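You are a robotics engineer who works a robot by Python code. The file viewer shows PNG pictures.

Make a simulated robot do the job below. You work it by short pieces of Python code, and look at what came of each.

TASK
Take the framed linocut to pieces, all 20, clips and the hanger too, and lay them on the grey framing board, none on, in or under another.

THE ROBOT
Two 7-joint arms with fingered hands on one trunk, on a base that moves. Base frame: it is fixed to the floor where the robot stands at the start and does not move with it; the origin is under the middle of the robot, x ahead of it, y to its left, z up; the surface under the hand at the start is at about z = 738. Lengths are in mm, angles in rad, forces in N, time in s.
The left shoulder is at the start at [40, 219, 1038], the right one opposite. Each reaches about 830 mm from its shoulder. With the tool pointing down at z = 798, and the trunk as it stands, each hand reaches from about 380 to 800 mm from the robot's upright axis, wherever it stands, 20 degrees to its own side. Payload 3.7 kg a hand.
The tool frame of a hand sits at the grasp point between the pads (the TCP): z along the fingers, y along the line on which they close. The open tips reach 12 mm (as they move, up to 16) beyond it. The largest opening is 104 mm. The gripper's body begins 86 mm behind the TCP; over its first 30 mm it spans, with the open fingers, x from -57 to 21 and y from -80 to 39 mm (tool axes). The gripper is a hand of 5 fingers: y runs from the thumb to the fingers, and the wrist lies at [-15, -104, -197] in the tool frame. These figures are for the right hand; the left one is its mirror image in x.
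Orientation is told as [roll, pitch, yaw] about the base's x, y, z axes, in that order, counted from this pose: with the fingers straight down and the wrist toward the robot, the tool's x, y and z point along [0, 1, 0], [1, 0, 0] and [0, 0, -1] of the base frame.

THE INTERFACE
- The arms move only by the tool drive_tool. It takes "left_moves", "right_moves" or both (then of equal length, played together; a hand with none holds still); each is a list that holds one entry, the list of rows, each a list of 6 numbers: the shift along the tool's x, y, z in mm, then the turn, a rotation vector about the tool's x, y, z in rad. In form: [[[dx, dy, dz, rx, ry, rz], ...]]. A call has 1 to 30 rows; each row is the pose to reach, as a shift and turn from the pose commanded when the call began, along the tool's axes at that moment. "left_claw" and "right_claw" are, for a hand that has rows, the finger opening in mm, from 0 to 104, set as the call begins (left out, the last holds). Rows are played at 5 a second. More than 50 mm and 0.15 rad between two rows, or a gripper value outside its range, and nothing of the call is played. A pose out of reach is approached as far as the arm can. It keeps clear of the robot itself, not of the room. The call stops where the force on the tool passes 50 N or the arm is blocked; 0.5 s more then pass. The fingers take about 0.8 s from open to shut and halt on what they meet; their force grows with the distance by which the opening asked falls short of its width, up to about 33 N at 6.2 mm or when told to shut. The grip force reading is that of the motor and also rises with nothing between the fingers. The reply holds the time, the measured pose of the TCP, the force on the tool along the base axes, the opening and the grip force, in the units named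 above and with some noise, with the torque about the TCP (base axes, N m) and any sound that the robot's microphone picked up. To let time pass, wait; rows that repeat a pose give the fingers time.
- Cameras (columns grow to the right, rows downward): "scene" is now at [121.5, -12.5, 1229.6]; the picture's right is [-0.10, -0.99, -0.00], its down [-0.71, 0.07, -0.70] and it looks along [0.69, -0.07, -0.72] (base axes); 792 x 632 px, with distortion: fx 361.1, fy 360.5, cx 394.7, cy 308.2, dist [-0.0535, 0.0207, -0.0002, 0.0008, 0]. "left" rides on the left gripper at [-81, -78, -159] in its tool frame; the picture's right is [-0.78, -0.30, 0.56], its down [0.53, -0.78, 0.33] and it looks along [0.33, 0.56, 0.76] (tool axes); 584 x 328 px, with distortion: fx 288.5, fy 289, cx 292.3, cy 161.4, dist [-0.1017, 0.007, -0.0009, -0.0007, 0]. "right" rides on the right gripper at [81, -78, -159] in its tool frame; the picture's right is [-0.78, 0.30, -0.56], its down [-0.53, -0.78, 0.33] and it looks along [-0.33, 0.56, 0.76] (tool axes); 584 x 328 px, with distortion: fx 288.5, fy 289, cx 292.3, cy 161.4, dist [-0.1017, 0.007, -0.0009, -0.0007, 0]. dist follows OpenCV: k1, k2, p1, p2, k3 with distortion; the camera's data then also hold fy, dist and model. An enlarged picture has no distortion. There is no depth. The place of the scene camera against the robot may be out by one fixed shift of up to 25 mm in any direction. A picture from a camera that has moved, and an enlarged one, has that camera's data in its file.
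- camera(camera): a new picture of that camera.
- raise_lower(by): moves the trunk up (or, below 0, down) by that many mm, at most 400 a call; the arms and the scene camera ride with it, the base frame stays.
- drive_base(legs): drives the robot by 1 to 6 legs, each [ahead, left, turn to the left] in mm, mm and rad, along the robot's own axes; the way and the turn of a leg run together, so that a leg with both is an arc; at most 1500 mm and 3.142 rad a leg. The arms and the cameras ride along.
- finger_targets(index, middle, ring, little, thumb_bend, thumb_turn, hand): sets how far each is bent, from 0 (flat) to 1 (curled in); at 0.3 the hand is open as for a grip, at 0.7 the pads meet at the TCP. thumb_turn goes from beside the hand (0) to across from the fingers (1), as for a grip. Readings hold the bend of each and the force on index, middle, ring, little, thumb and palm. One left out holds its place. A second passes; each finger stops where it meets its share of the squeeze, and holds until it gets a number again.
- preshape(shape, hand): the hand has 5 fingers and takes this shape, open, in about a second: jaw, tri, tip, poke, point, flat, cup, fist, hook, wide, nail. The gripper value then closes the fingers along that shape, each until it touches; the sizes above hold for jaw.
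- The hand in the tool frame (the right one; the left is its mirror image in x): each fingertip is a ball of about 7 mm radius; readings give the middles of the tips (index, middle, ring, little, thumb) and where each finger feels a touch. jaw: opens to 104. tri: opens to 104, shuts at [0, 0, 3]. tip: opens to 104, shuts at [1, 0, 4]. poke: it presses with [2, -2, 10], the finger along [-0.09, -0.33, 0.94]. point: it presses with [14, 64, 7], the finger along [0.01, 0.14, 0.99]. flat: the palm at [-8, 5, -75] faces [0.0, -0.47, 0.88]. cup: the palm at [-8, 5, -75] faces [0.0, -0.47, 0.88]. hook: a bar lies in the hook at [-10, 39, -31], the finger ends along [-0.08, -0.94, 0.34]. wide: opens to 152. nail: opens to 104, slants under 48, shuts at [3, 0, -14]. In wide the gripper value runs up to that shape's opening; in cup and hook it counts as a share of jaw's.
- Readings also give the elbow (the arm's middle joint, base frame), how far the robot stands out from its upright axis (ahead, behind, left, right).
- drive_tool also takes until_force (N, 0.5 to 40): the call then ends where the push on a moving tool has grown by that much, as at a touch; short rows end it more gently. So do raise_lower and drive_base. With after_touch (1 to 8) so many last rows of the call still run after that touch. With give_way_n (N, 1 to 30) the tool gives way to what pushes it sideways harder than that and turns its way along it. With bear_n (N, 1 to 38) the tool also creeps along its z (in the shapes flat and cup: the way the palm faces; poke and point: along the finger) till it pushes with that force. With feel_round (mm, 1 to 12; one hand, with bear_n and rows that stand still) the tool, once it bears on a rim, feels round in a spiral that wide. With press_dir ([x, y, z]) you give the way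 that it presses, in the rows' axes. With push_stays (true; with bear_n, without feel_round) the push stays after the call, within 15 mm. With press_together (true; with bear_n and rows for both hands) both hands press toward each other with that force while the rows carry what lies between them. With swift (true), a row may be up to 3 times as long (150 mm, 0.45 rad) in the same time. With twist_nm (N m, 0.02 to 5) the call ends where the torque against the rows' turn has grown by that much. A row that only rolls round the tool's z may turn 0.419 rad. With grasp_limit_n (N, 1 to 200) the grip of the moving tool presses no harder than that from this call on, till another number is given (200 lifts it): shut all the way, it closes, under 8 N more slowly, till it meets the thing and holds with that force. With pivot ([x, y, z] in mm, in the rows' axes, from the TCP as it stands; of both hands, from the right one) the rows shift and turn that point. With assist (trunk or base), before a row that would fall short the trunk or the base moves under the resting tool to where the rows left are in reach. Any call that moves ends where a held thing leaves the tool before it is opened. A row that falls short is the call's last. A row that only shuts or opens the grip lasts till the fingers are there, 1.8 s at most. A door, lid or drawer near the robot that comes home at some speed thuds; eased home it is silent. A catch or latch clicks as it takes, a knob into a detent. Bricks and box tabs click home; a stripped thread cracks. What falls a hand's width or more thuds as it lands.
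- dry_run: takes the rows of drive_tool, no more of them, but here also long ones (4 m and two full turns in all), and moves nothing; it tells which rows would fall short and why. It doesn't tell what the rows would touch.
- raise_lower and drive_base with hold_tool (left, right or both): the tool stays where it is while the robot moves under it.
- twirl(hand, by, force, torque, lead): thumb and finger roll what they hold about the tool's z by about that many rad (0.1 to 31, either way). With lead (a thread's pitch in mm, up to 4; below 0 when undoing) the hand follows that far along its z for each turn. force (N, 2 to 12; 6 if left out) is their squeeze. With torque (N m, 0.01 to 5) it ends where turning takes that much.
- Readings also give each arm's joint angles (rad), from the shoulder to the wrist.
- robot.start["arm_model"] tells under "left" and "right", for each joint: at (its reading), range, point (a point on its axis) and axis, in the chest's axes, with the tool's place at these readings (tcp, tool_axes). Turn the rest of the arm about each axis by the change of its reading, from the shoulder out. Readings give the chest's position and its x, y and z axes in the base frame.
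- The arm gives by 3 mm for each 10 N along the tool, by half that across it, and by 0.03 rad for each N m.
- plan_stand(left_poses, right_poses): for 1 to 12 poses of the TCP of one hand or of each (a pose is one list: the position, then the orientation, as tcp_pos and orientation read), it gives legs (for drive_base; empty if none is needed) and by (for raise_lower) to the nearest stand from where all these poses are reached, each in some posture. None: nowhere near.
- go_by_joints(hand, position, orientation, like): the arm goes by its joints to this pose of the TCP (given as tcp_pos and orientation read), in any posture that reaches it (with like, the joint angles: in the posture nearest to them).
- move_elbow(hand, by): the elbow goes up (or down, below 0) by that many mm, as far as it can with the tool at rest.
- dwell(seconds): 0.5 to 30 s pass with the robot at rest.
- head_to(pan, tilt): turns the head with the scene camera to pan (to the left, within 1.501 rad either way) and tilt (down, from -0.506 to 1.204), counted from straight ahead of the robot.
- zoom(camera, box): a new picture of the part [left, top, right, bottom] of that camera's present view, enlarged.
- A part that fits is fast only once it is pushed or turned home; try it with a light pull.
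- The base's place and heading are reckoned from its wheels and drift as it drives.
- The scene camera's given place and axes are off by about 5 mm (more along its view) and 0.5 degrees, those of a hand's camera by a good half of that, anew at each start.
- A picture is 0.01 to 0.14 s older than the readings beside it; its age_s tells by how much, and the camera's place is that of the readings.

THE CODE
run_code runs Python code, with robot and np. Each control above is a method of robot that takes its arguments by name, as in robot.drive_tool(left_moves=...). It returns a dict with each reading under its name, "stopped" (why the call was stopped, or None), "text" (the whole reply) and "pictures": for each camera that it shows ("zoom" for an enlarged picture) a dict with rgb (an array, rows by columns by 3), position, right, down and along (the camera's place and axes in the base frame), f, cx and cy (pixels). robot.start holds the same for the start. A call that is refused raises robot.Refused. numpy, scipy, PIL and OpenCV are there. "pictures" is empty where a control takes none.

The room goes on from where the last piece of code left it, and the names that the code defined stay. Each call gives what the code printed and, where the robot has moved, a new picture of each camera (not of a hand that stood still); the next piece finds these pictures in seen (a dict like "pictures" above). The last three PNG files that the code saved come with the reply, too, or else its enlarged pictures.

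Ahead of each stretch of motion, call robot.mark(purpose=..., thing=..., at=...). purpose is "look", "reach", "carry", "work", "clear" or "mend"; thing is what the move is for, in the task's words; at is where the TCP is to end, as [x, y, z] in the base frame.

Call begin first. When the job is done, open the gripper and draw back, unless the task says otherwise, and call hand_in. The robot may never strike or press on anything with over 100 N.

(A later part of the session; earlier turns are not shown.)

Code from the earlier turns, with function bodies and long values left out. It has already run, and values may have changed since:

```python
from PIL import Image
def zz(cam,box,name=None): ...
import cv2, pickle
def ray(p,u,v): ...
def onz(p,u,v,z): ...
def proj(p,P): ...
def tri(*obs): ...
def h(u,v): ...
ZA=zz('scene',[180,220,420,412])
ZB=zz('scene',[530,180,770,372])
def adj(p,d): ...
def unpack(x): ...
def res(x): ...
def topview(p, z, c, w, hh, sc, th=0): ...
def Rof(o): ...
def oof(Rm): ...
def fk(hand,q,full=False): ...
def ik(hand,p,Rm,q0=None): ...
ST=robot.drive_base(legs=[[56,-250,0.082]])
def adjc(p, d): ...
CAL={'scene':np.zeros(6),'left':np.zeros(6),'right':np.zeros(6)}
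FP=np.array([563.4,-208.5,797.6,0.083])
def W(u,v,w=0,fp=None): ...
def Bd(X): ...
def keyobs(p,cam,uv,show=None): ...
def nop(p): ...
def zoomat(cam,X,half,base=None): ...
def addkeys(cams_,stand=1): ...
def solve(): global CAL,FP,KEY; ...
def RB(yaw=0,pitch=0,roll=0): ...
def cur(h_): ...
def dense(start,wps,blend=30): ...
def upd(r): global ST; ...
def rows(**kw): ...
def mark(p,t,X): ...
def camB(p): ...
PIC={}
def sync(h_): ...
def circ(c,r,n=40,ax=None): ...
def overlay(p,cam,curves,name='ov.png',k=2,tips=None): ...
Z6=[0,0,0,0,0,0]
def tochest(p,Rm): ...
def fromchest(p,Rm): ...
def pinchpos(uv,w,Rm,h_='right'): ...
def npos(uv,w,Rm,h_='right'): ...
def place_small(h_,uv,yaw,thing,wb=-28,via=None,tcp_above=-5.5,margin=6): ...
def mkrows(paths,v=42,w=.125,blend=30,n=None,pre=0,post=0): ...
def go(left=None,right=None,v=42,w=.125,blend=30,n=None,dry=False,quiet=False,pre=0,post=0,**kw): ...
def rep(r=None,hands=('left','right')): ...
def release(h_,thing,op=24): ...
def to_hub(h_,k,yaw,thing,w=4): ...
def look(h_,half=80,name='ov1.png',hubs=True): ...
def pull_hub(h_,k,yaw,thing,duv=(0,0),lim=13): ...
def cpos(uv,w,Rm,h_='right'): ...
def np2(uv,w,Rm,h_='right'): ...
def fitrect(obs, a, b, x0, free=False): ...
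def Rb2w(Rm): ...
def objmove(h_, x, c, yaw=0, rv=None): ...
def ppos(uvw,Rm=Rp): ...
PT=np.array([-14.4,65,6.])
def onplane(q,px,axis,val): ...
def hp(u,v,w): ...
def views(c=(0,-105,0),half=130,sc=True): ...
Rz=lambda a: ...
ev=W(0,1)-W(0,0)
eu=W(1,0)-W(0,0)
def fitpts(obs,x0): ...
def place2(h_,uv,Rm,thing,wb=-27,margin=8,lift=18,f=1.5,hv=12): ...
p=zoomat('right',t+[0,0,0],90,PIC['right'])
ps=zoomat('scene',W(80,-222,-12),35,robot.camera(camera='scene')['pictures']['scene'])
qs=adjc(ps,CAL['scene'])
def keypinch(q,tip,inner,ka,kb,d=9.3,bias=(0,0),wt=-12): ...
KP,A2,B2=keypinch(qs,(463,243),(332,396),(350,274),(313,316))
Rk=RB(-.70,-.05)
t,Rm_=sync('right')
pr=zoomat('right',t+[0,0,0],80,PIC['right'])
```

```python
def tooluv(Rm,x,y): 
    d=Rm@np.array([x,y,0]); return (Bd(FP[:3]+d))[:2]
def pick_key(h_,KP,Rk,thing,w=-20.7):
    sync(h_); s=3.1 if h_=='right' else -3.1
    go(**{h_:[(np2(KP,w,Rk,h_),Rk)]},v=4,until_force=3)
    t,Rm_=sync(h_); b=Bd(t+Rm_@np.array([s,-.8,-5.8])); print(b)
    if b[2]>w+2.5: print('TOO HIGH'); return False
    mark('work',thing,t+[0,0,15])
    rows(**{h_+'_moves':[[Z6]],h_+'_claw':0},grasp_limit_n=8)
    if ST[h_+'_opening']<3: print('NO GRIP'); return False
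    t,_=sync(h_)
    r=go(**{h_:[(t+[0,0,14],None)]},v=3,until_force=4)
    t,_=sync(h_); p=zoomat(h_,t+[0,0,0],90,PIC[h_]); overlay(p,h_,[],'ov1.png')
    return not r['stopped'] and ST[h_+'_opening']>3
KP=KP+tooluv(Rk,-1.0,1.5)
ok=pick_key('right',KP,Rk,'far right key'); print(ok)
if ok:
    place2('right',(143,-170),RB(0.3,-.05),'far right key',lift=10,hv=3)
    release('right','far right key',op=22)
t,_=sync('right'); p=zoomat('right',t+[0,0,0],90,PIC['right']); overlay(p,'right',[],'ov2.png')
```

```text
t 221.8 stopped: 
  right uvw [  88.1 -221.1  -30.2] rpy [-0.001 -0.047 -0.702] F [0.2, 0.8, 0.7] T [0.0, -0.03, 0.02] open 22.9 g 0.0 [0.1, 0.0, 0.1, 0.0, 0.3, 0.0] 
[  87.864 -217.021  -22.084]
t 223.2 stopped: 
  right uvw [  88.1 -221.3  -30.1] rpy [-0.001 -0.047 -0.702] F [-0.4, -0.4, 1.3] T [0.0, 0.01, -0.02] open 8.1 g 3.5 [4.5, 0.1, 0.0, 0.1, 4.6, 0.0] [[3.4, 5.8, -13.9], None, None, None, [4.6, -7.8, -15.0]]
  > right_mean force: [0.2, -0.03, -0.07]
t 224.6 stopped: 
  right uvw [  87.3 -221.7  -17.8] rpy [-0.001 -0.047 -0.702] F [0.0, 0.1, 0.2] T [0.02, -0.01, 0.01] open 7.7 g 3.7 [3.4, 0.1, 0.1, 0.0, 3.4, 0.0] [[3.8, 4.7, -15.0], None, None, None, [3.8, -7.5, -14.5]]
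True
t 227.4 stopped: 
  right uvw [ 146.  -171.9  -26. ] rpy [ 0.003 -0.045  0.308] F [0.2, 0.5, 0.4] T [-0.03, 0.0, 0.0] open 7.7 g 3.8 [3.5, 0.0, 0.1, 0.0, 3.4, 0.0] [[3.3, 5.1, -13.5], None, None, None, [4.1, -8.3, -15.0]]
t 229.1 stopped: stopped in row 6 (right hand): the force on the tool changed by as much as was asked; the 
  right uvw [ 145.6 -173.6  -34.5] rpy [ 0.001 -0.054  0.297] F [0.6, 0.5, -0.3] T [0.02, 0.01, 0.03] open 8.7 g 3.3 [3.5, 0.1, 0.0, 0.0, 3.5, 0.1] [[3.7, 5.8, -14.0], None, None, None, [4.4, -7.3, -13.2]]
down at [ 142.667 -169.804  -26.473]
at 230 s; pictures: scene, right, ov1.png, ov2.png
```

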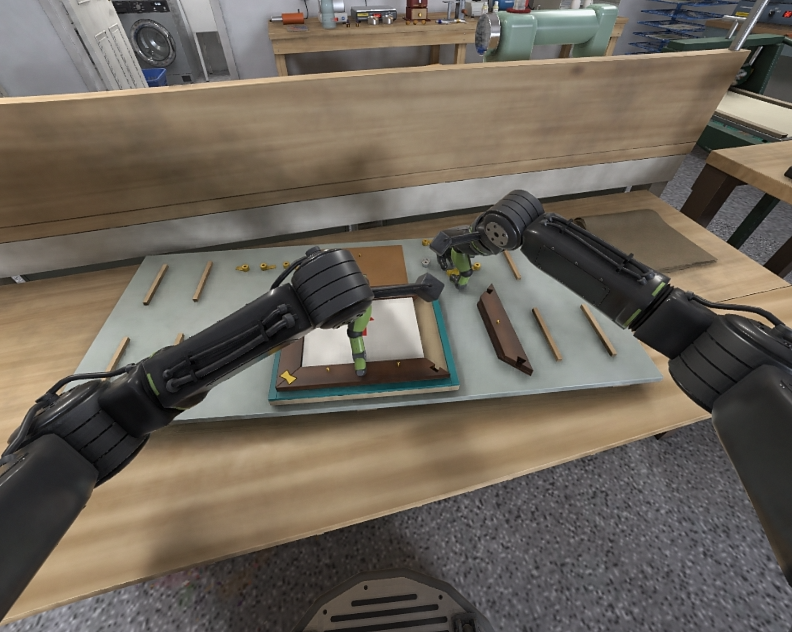

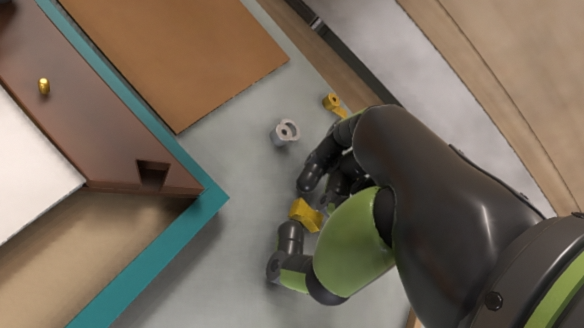

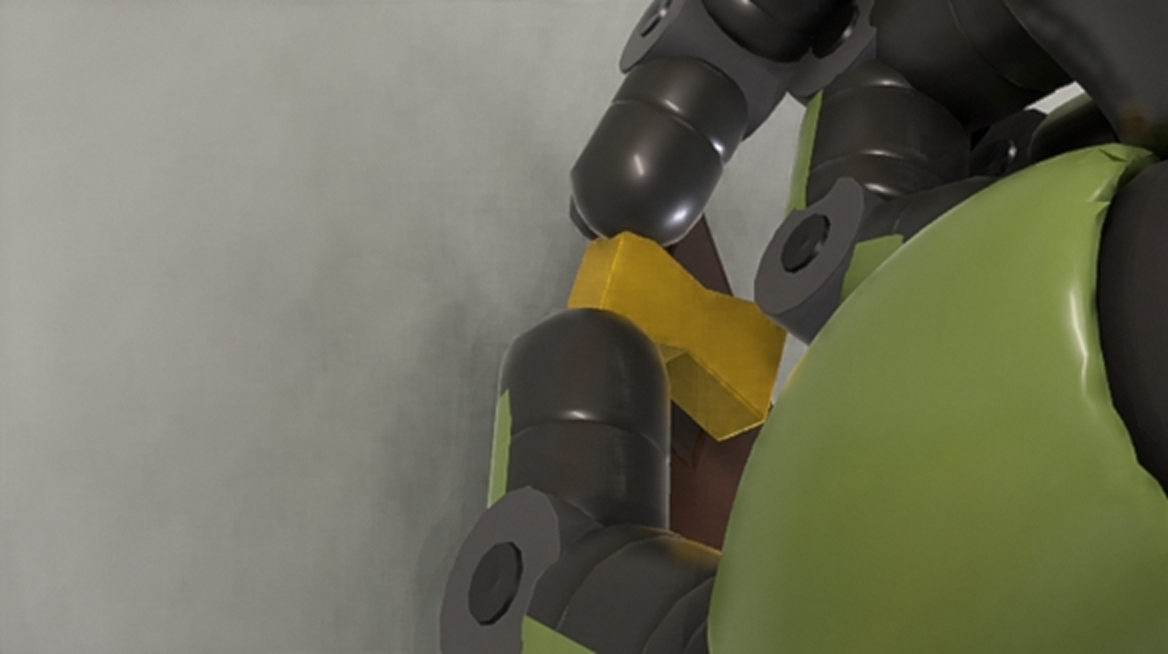

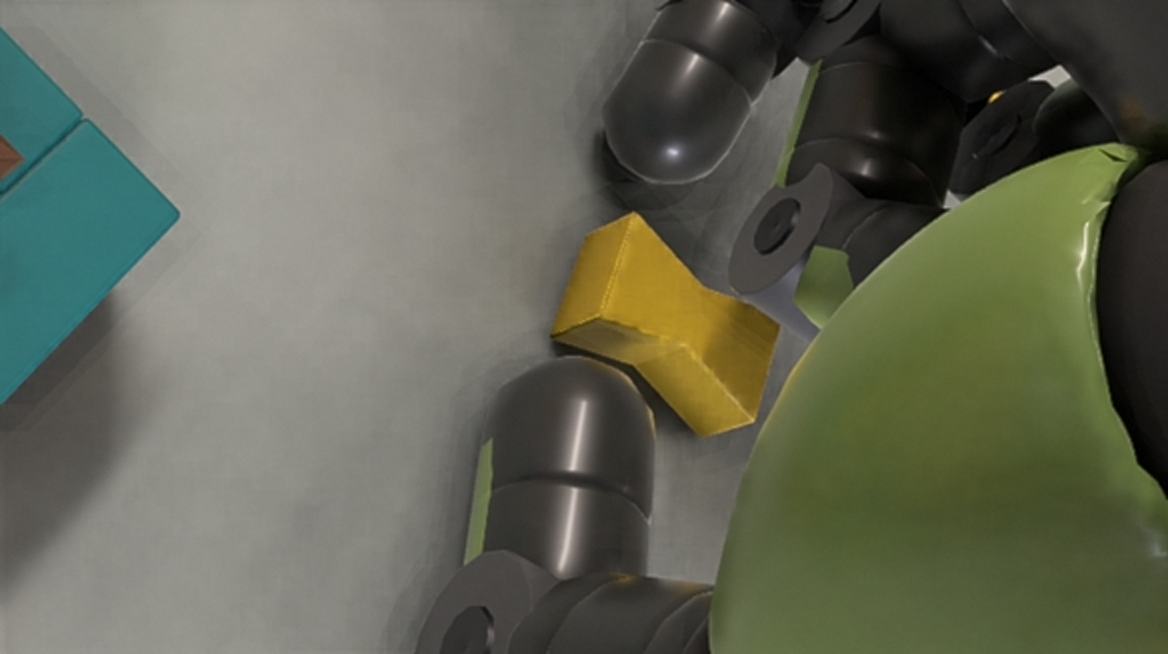

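```python
sc_=robot.camera(camera='scene')['pictures']['scene']
qs=adjc(sc_,CAL['scene'])
def grid(p,cam,c,w_,h_,sc,name,step=20):
    im=topview(adjc(p,CAL[cam]),W(*c)[2],W(*c),w_,h_,sc,FP[3]).copy()
    for u in np.arange(np.ceil((c[0]-h_/2)/step)*step,c[0]+h_/2,step):
        y=int(round(h_*sc/2-(u-c[0])*sc)); cv2.line(im,(0,y),(12,y),(255,0,255),1); cv2.putText(im,str(int(u)),(14,y+4),0,.4,(255,0,255),1)
    for v in np.arange(np.ceil((c[1]-w_/2)/step)*step,c[1]+w_/2,step):
        x=int(round(w_*sc/2-(v-c[1])*sc)); cv2.line(im,(x,0),(x,12),(255,0,255),1); cv2.putText(im,str(int(v)),(x-14,24),0,.35,(255,0,255),1)
    if name: Image.fromarray(im).save(name)
    return im
grid(ZB,'scene',(80,-330,-18),300,420,2.4,'a.png')
grid(ZA,'scene',(80,330,-18),300,420,2.4,'b.png')
qB=adjc(ZB,CAL['scene'])
top=onplane(qB,(411,414),2,-18); print(top,onplane(qB,(409,424),0,top[0]),onplane(qB,(398,417),2,-18))
p=zoomat('scene',W(0,-310,-18),75,sc_);grid(p,'scene',(0,-310,-18),260,220,4,'c.png')
```

```text
[ -77.489 -302.144  -18.   ] [ -77.489 -305.988  -26.553] [ -78.261 -293.723  -18.   ]
at 230 s; pictures: a.png, b.png, c.png
```

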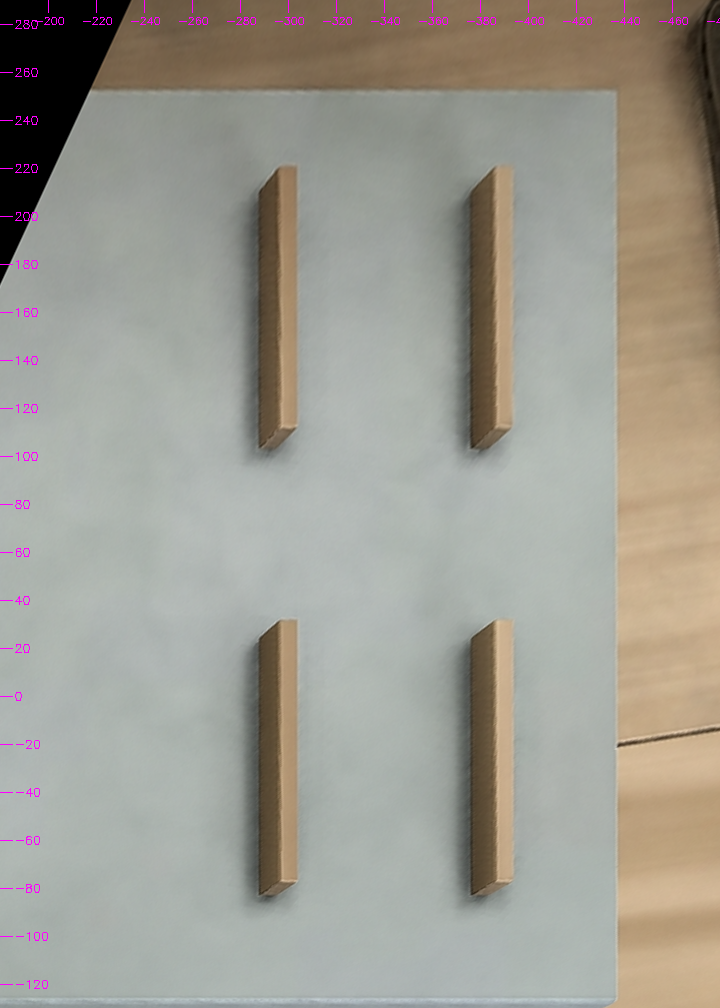

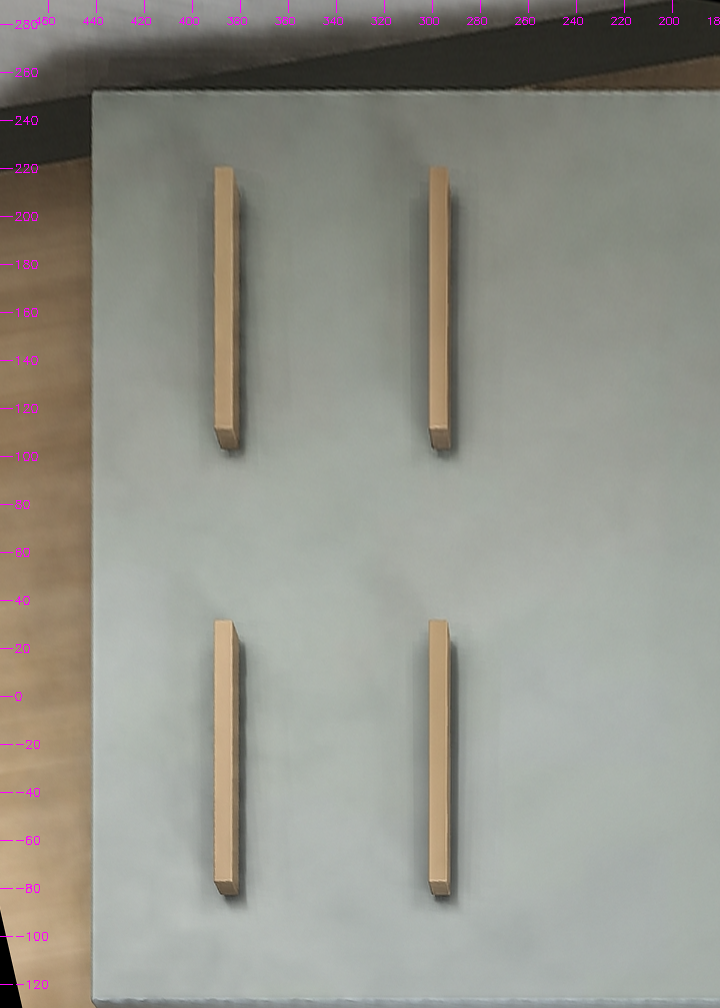

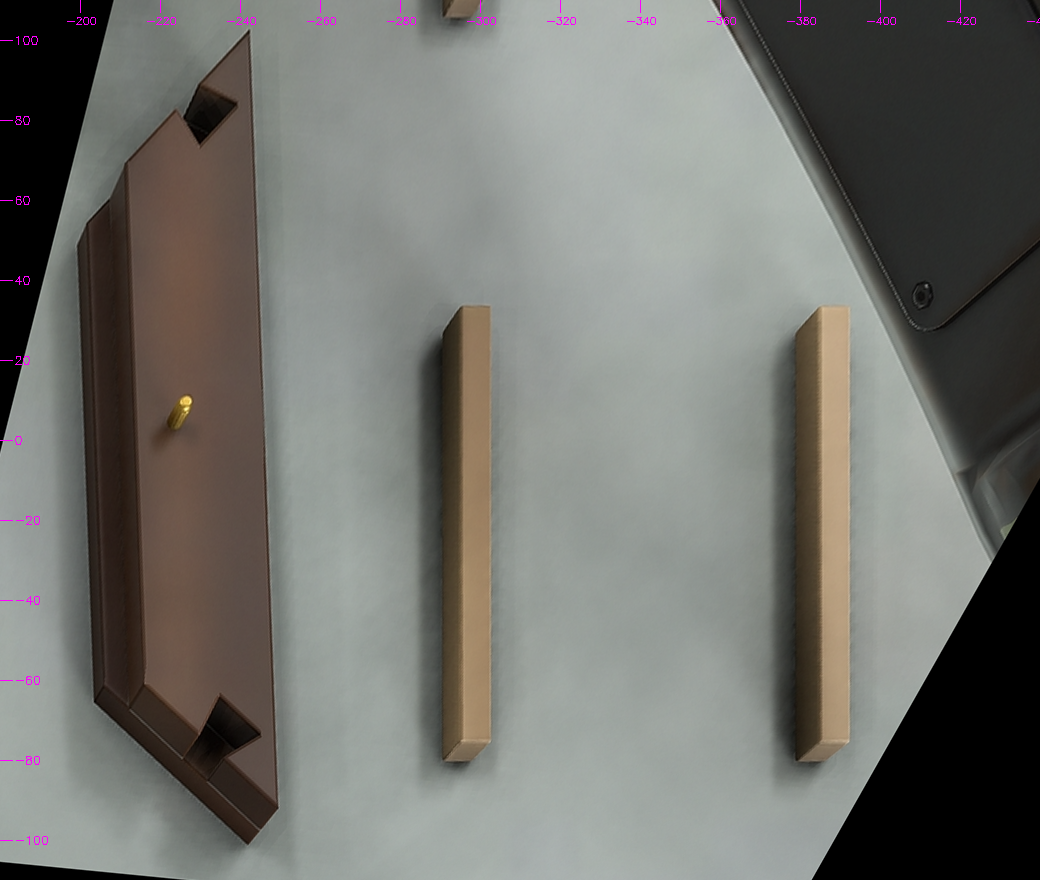

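```python
tl,_=sync('left'); tr,_=sync('right')
Rp=RB(-1.0,-.18); Rw=RB(0,0,.08)
mark('reach','linocut print',ppos((0,70,-3),Rp))
go(left=[(tl+[0,0,45],None),(ppos((0,70,45),Rp),Rp)],right=[(tr+[0,0,45],None),(W(0,-185,55),Rw)],blend=25,v=35,left_claw=100)
upd(robot.preshape(shape='point',hand='left'))
upd(robot.preshape(shape='wide',hand='right'))
sync('left');sync('right')
go(left=[(ppos((0,70,7),Rp),Rp)],right=[(W(0,-175,38),Rw)],v=20,right_claw=140)
sync('left')
go(left=[(ppos((0,70,-9),Rp),Rp)],v=3,until_force=2)
t,Rm_=sync('left'); print(Bd(t+Rm_@PT),ST['right_fingertips'],ST['right_opening'])
sync('right');p=zoomat('right',W(0,-60,-5),150,PIC['right']); overlay(p,'right',[],'ov1.png')
```

```text
t 233.8 stopped: 
  left uvw [-23.5 135.7  27.3] rpy [-0.022 -0.169 -0.997] F [0.4, -0.5, 0.4] T [0.0, 0.03, -0.02] open 99.9 g 0.1 [0.0, 0.0, 0.1, 0.1, 0.0, 0.0] 
  right uvw [   2.2 -184.9   52.4] rpy [0.071 0.007 0.004] F [-0.4, -0.4, 0.8] T [-0.01, 0.02, 0.0] open 22.3 g 0.0 [0.0, 0.0, 0.0, 0.0, 0.0, 0.1] 
t 238.2 stopped: 
  left uvw [-22.7 135.   -1.5] rpy [ 0.001 -0.173 -1.003] F [-0.3, -0.4, -0.5] T [0.02, 0.04, -0.02] open 0.0 g 0.1 [0.1, 0.0, 0.0, 0.0, 0.0, 0.1] 
  right uvw [   2.  -175.5   34.9] rpy [ 0.086 -0.002 -0.003] F [-0.6, 0.1, 0.3] T [0.02, 0.03, 0.01] open 139.9 g 0.0 [0.0, 0.0, 0.1, 0.1, 0.1, 0.0] 
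t 240.1 stopped: stopped in row 6 (left hand): the force on the tool changed by as much as was asked; the c
  left uvw [-21.3 131.7  -9.8] rpy [ 0.    -0.188 -0.998] F [1.4, -0.7, 0.5] T [-0.08, -0.01, 0.0] open 0.0 g 0.0 [1.4, 0.1, 0.0, 0.0, 0.0, 0.1] [[-14.0, 63.1, 4.6], None, None, None, None]
[ 2.526 69.177 -2.577] [[6.0, 77.1, -8.9], [-11.0, 77.2, -8.8], [-27.0, 77.6, -12.2], [-43.9, 74.2, -32.9], [0.1, -77.7, -10.0]] 139.9
at 240 s; pictures: scene, right, left, ov1.png
```

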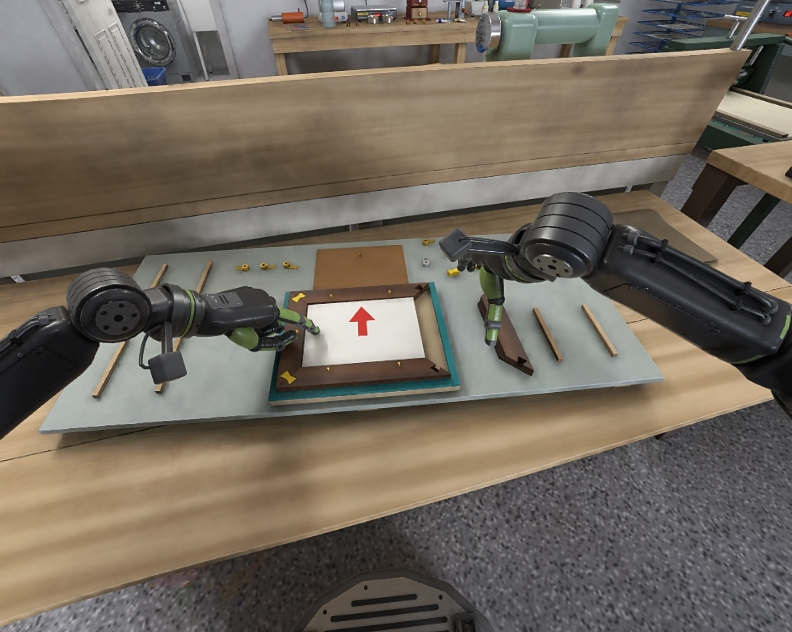

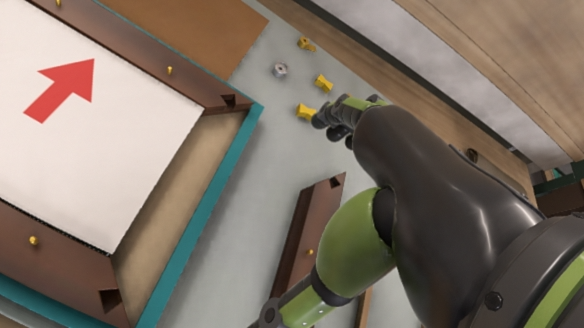

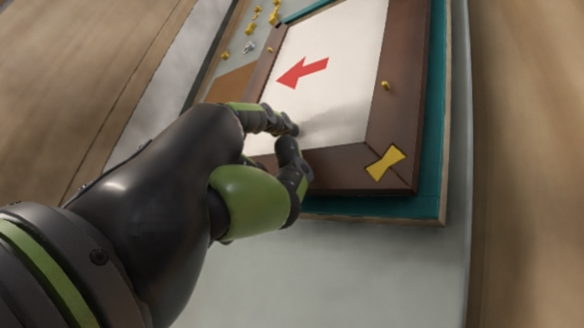

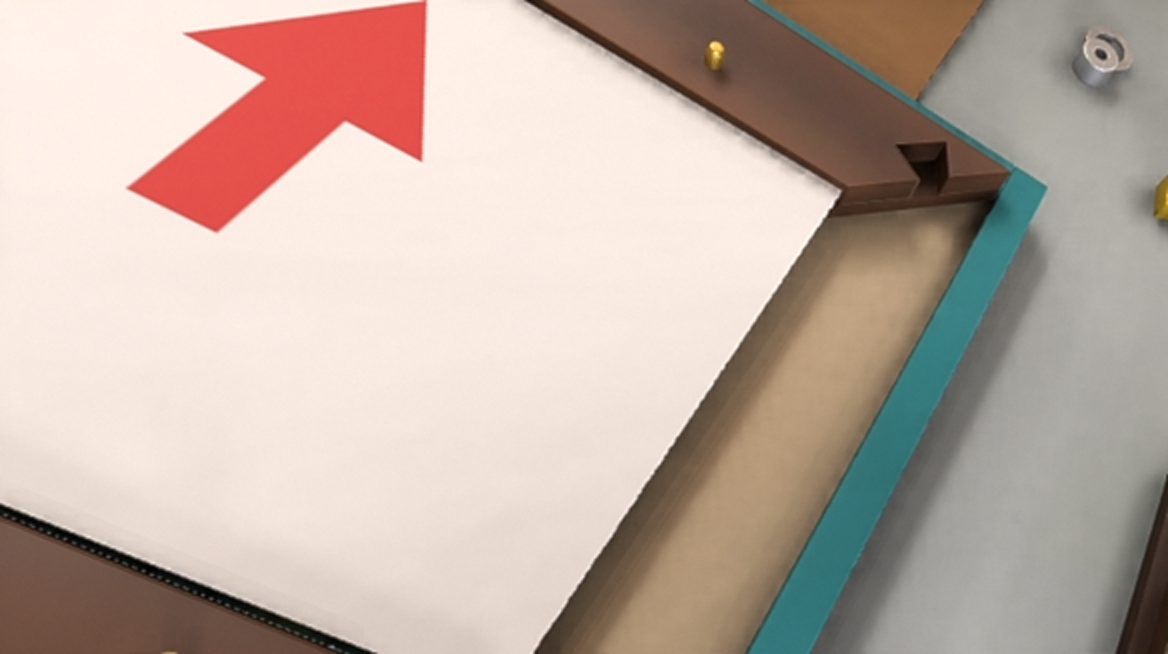

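```python
def slide(h_,dv,du=0,f=2.5,v=6,pre=1,**kw):
    t,Rm_=sync(h_)
    return go(**{h_:[(t+dv*ev+du*eu,None)]},v=v,pre=pre,bear_n=f,press_dir=[float(x) for x in Rm_.T@np.array([0,0,-1.])],**kw)
mark('work','linocut print',ppos((0,-38,-3),Rp))
slide('left',-25)
t,Rm_=sync('left'); print(Bd(t+Rm_@PT))
sync('right');p=zoomat('right',W(0,-60,-5),150,PIC['right']); overlay(p,'right',[],'ov1.png')
ps=zoomat('scene',W(0,0,0),100,robot.camera(camera='scene')['pictures']['scene']); Image.fromarray(ps['rgb']).save('c.png')
```

```text
t 241.8 stopped: 
  left uvw [-20.4 107.7  -9.7] rpy [ 0.    -0.188 -0.998] F [0.5, 0.8, 2.9] T [-0.07, 0.01, 0.02] open 0.0 g 0.0 [1.6, 0.1, 0.0, 0.1, 0.1, 0.0] [[-13.7, 61.9, 4.9], None, None, None, None]
[ 2.325 44.821 -2.395]
at 242 s; pictures: scene, left, ov1.png, c.png
```

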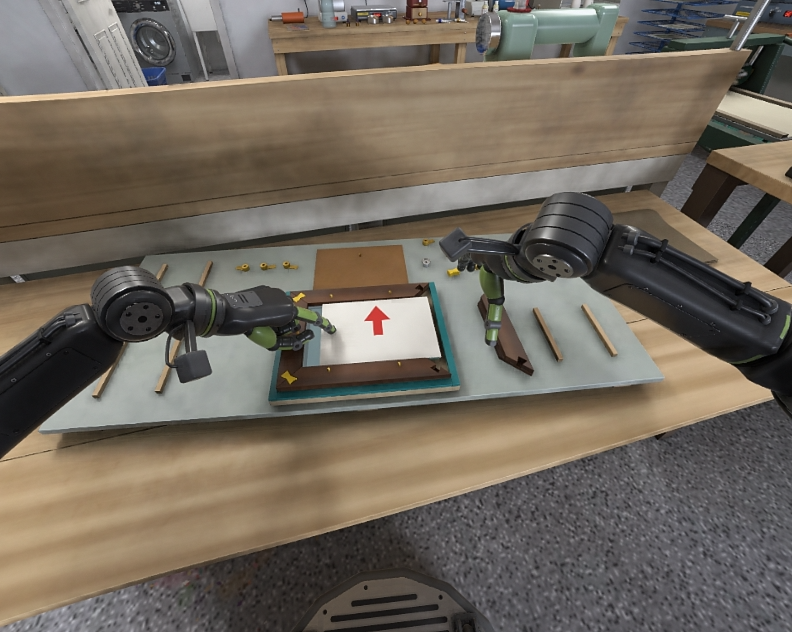

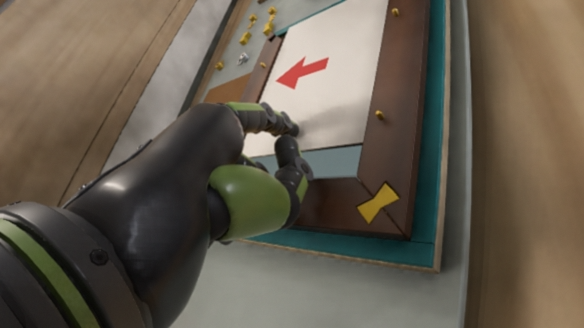

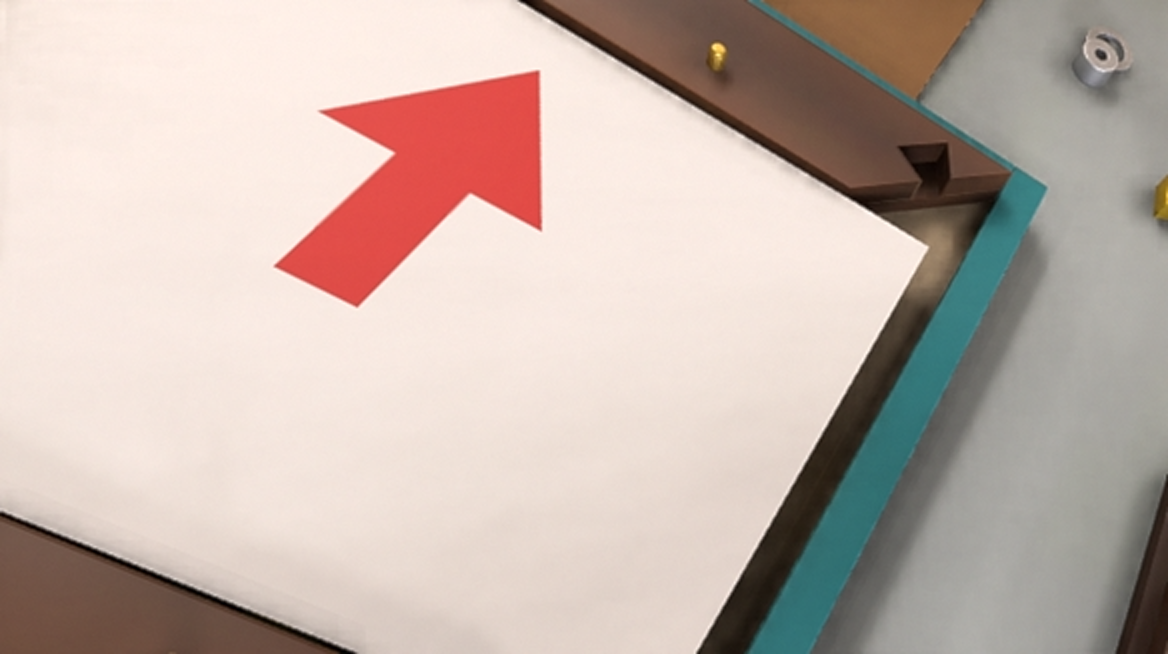

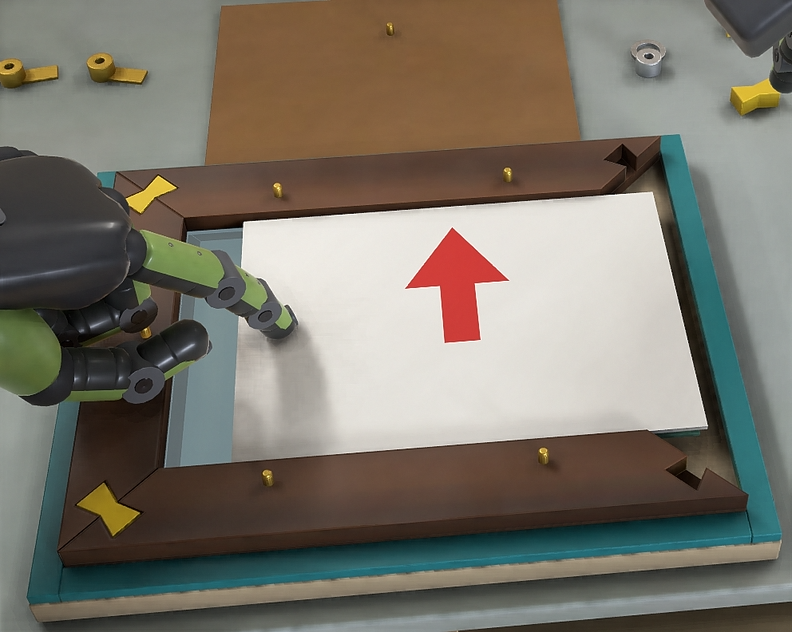

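```python
sc_=robot.camera(camera='scene')['pictures']['scene']
pa=zoomat('scene',W(-60,-105,-4),22,sc_); Image.fromarray(pa['rgb']).save('a.png')
sync('left'); pb=zoomat('left',W(-45,68,-4),50,PIC['left']); overlay(pb,'left',[],'ov1.png')
pc=zoomat('scene',W(50,68,-4),25,sc_); Image.fromarray(pc['rgb']).save('c.png')
```

```text
at 242 s; pictures: a.png, ov1.png, c.png
```

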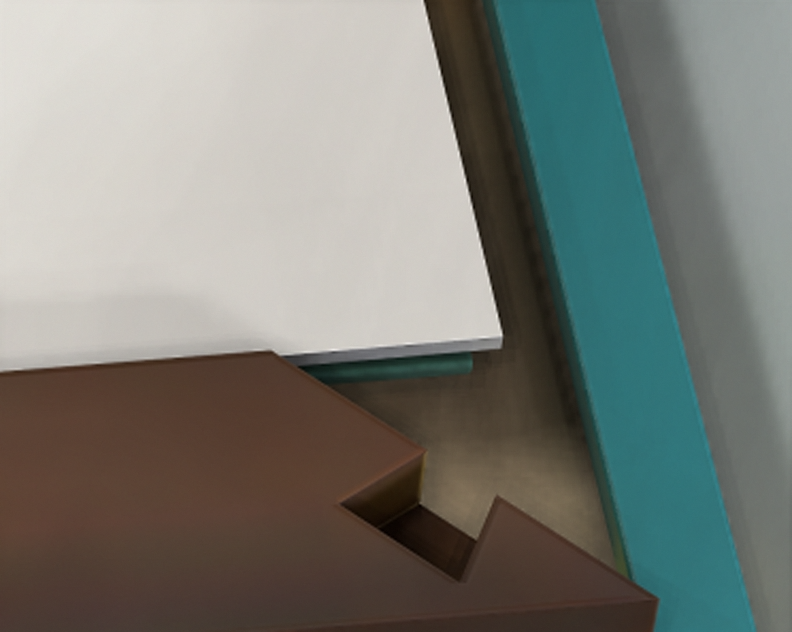

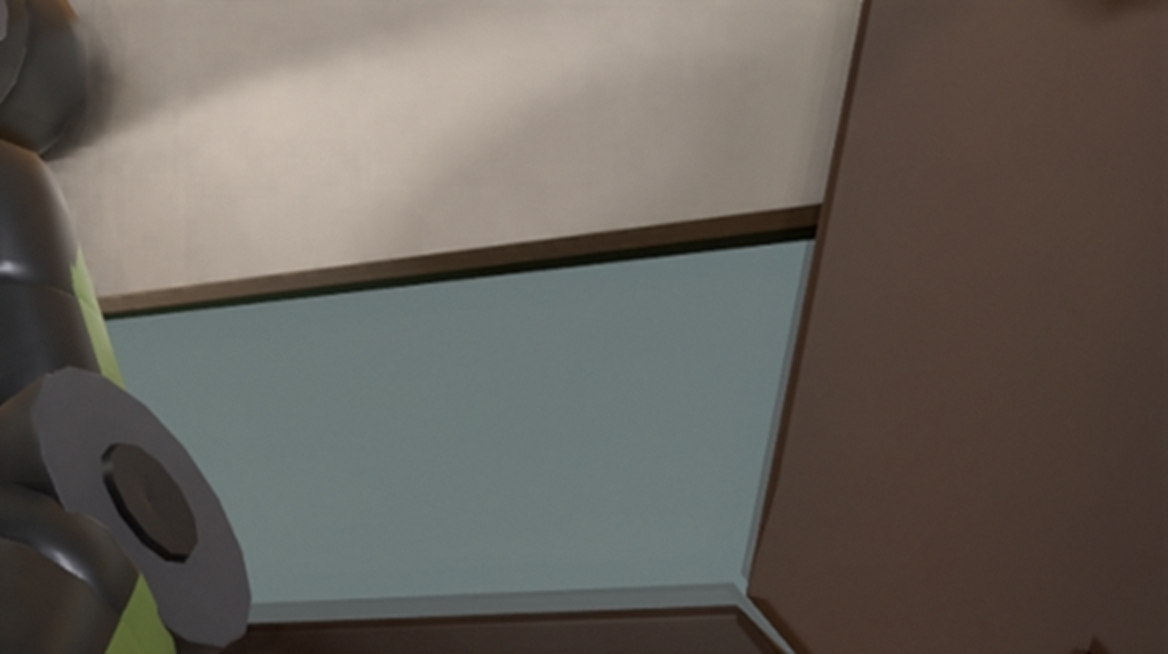

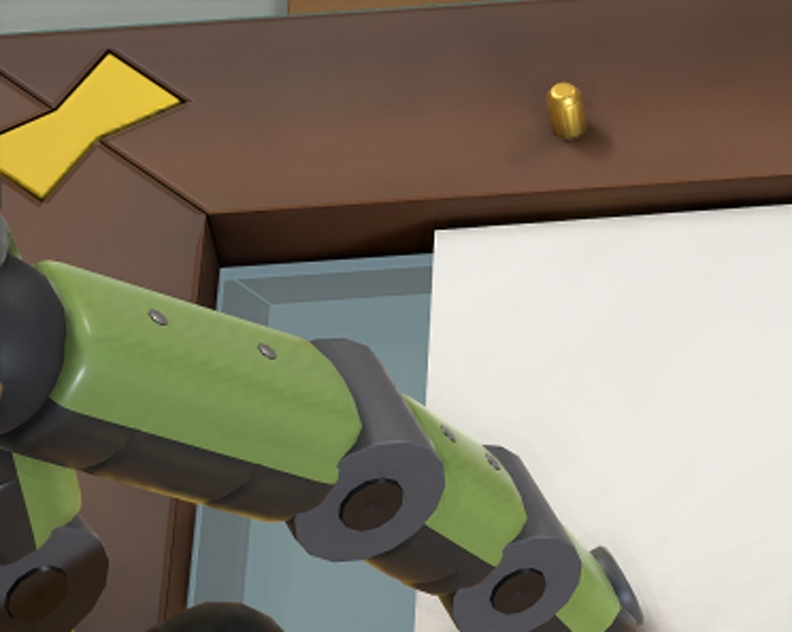

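```python
mark('work','linocut print',ppos((0,-50,-3),Rp))
slide('left',-94,du=-1,v=12,pre=0)
t,Rm_=sync('left'); print(Bd(t+Rm_@PT))
sync('right');pr=zoomat('right',W(0,-150,-5),200,PIC['right']); overlay(pr,'right',[],'ov1.png')
sc_=robot.camera(camera='scene')['pictures']['scene']
ps=zoomat('scene',W(0,-110,0),100,sc_); grid(ps,'scene',(0,-110,-2.9),280,220,4,'c.png',10)
pa=zoomat('scene',W(-62,-190,-4),22,sc_); Image.fromarray(pa['rgb']).save('a.png')
```

```text
t 244.7 stopped: 
  left uvw [-21.2  13.3 -10.6] rpy [ 0.    -0.188 -0.998] F [0.1, 1.6, 1.8] T [-0.14, -0.06, 0.04] open 0.0 g 0.0 [2.3, 0.0, 0.1, 0.0, 0.1, 0.1] [[-13.8, 61.4, 5.2], None, None, None, None]
[ -0.261 -50.647  -4.189]
at 245 s; pictures: scene, left, ov1.png, c.png, a.png
```

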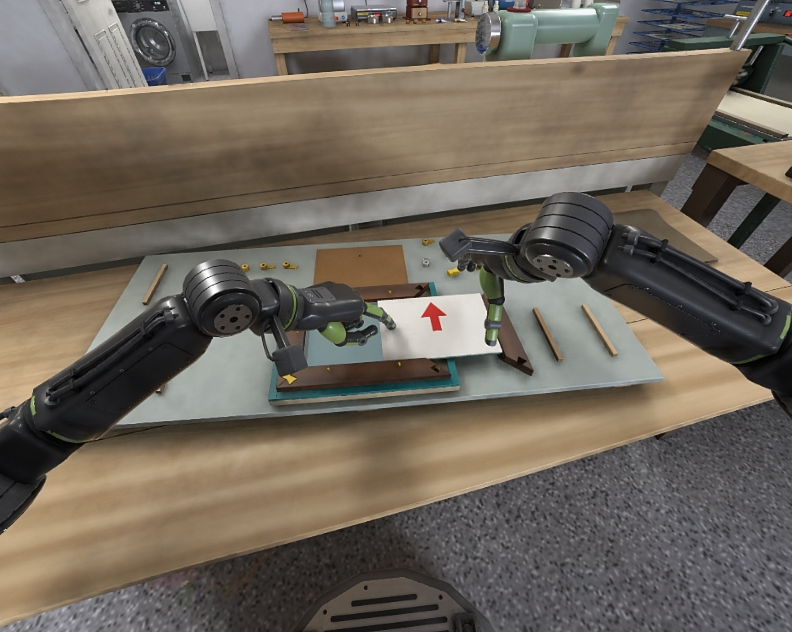

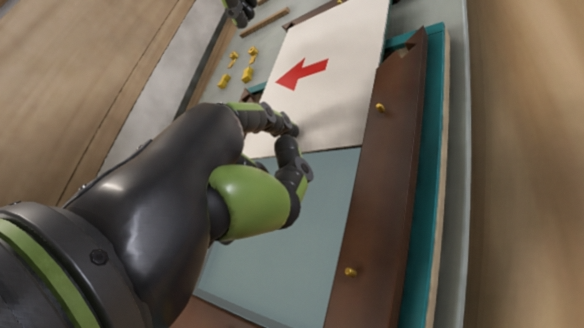

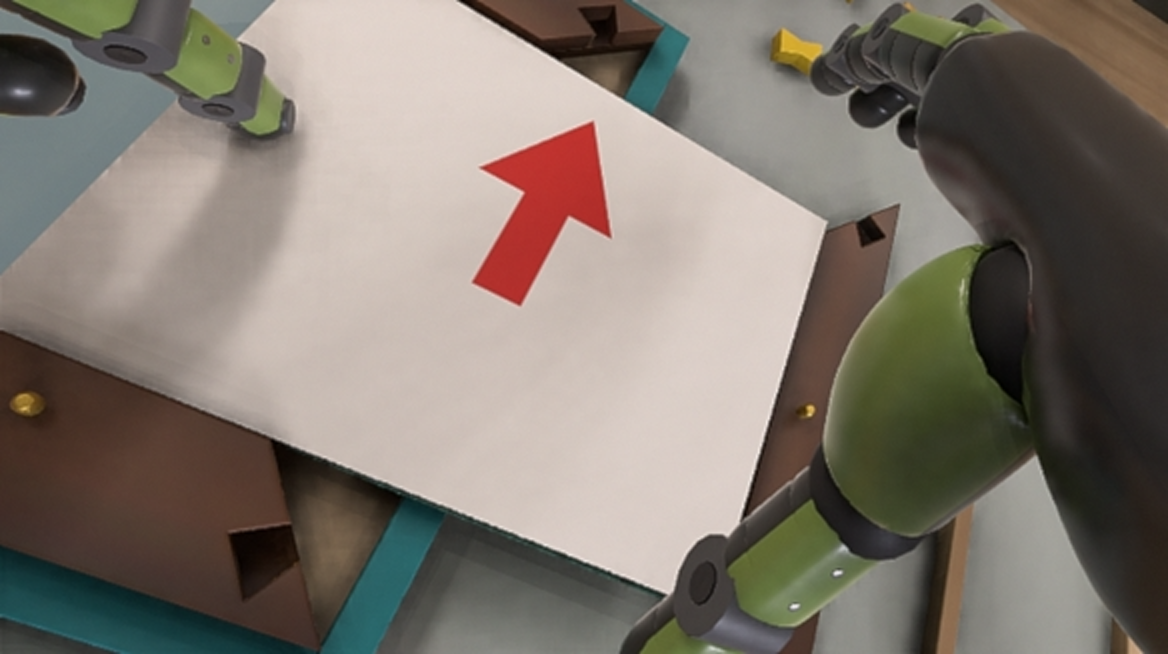

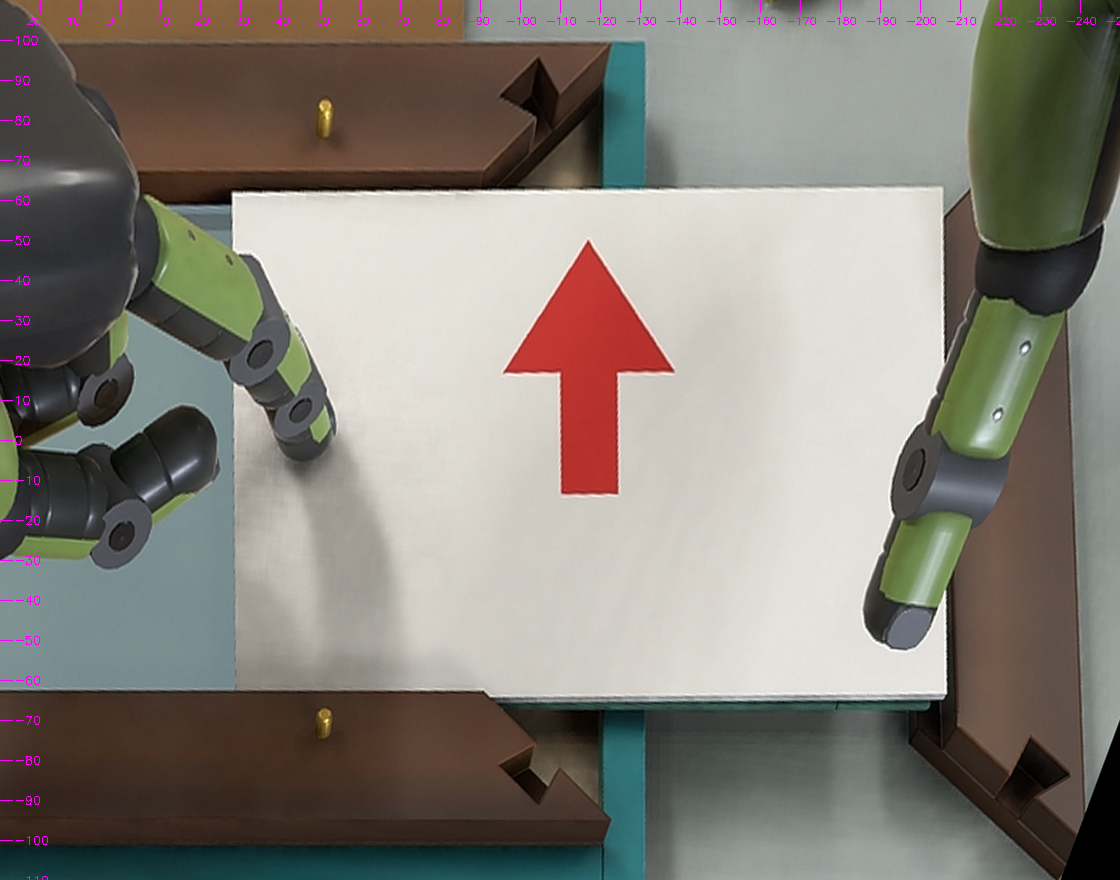

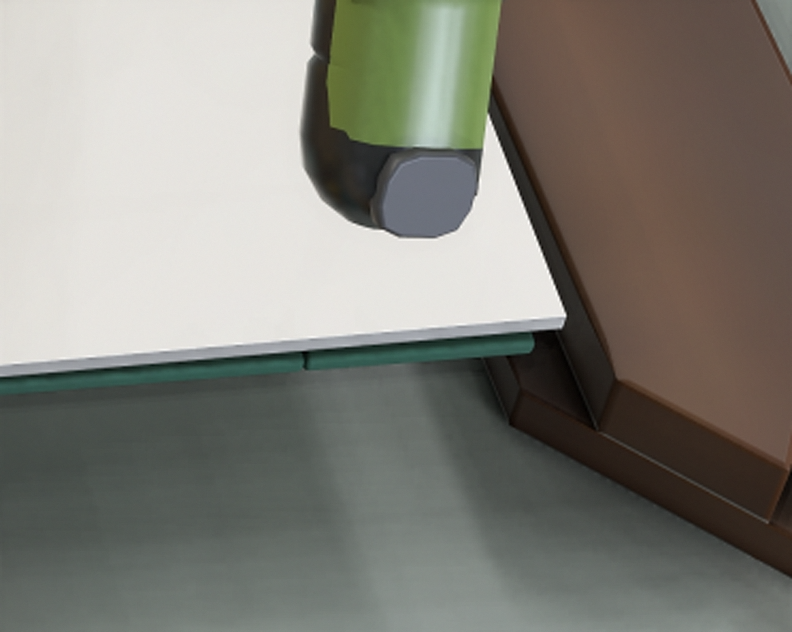

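```python
sync('right'); Rw=RB(0,0,.08)
mark('reach','linocut print',W(.5,-151,-6))
go(right=[(W(.5,-153,18),Rw),(W(.5,-152,3),Rw)],v=16,blend=8)
sync('right')
go(right=[(W(.5,-152,-6),Rw)],v=3,until_force=2.5)
t,Rm_=sync('right'); print(Bd(t),[Bd(t+Rm_@np.array(x)).round(1) for x in ST['right_fingertips']])
rows(right_moves=[[Z6]],right_claw=120,grasp_limit_n=7)
t,Rm_=sync('right'); print(Bd(t),[Bd(t+Rm_@np.array(x)).round(1) for x in ST['right_fingertips']],[Bd(t+Rm_@np.array(x)).round(1) for x in ST.get('right_touch') or [] if x])
sc_=robot.camera(camera='scene')['pictures']['scene']
pa=zoomat('scene',W(-62,-155,-4),28,sc_); Image.fromarray(pa['rgb']).save('a.png')
pr=zoomat('right',W(62,-160,-4),60,PIC['right']); overlay(pr,'right',[],'ov1.png')
sync('left');pl=zoomat('left',W(0,-155,-4),120,PIC['left']); overlay(pl,'left',[],'ov2.png')
```

```text
t 246.4 stopped: 
  right uvw [   2.7 -151.1    1.3] rpy [ 0.079  0.003 -0.001] F [-0.2, 0.5, -1.2] T [-0.02, -0.02, 0.01] open 139.8 g 0.1 [0.0, 0.1, 0.1, 0.0, 0.1, 0.0] 
t 247.7 stopped: 
  right uvw [   1.  -151.    -7.5] rpy [ 0.079  0.001 -0.001] F [-0.1, -0.3, 0.5] T [-0.01, 0.0, -0.01] open 139.8 g 0.0 [0.1, 0.0, 0.1, 0.0, 0.1, 0.1] 
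[   0.289 -151.85    -4.139] [array([  77.4, -146.4,    5.2]), array([  77.5, -163.3,    3.7]), array([  78. , -179.6,    5.8]), array([  74.6, -198.1,   25. ]), array([ -77.4, -152.8,    5.9])]
t 248.8 stopped: 
  right uvw [   2.5 -151.9   -6.4] rpy [0.079 0.001 0.001] F [-0.8, -0.9, 1.3] T [0.01, 0.04, 0.05] open 123.3 g 6.9 [4.0, 2.1, 1.2, 0.0, 8.1, 0.1] [[5.8, 63.6, -2.5], [-11.2, 63.1, -2.0], [-27.2, 63.1, -4.8], None, [-0.3, -64.2, -2.3]]
  > right_mean force: [-0.05, -0.49, 0.69]
[   0.084 -150.759   -5.152] [array([  67.8, -144.7,   -1.1]), array([  67.8, -161.7,   -4.9]), array([  68.3, -177.4,   -1.6]), array([  59. , -195.3,   11.7]), array([ -69. , -149.5,   -0.9])] [array([  63.7, -145. ,   -2.2]), array([  63.2, -162. ,   -4.1]), array([  63.2, -178.1,   -2.6]), array([ -64.1, -151.4,   -2.8])]
at 249 s; pictures: scene, right, a.png, ov1.png, ov2.png
```

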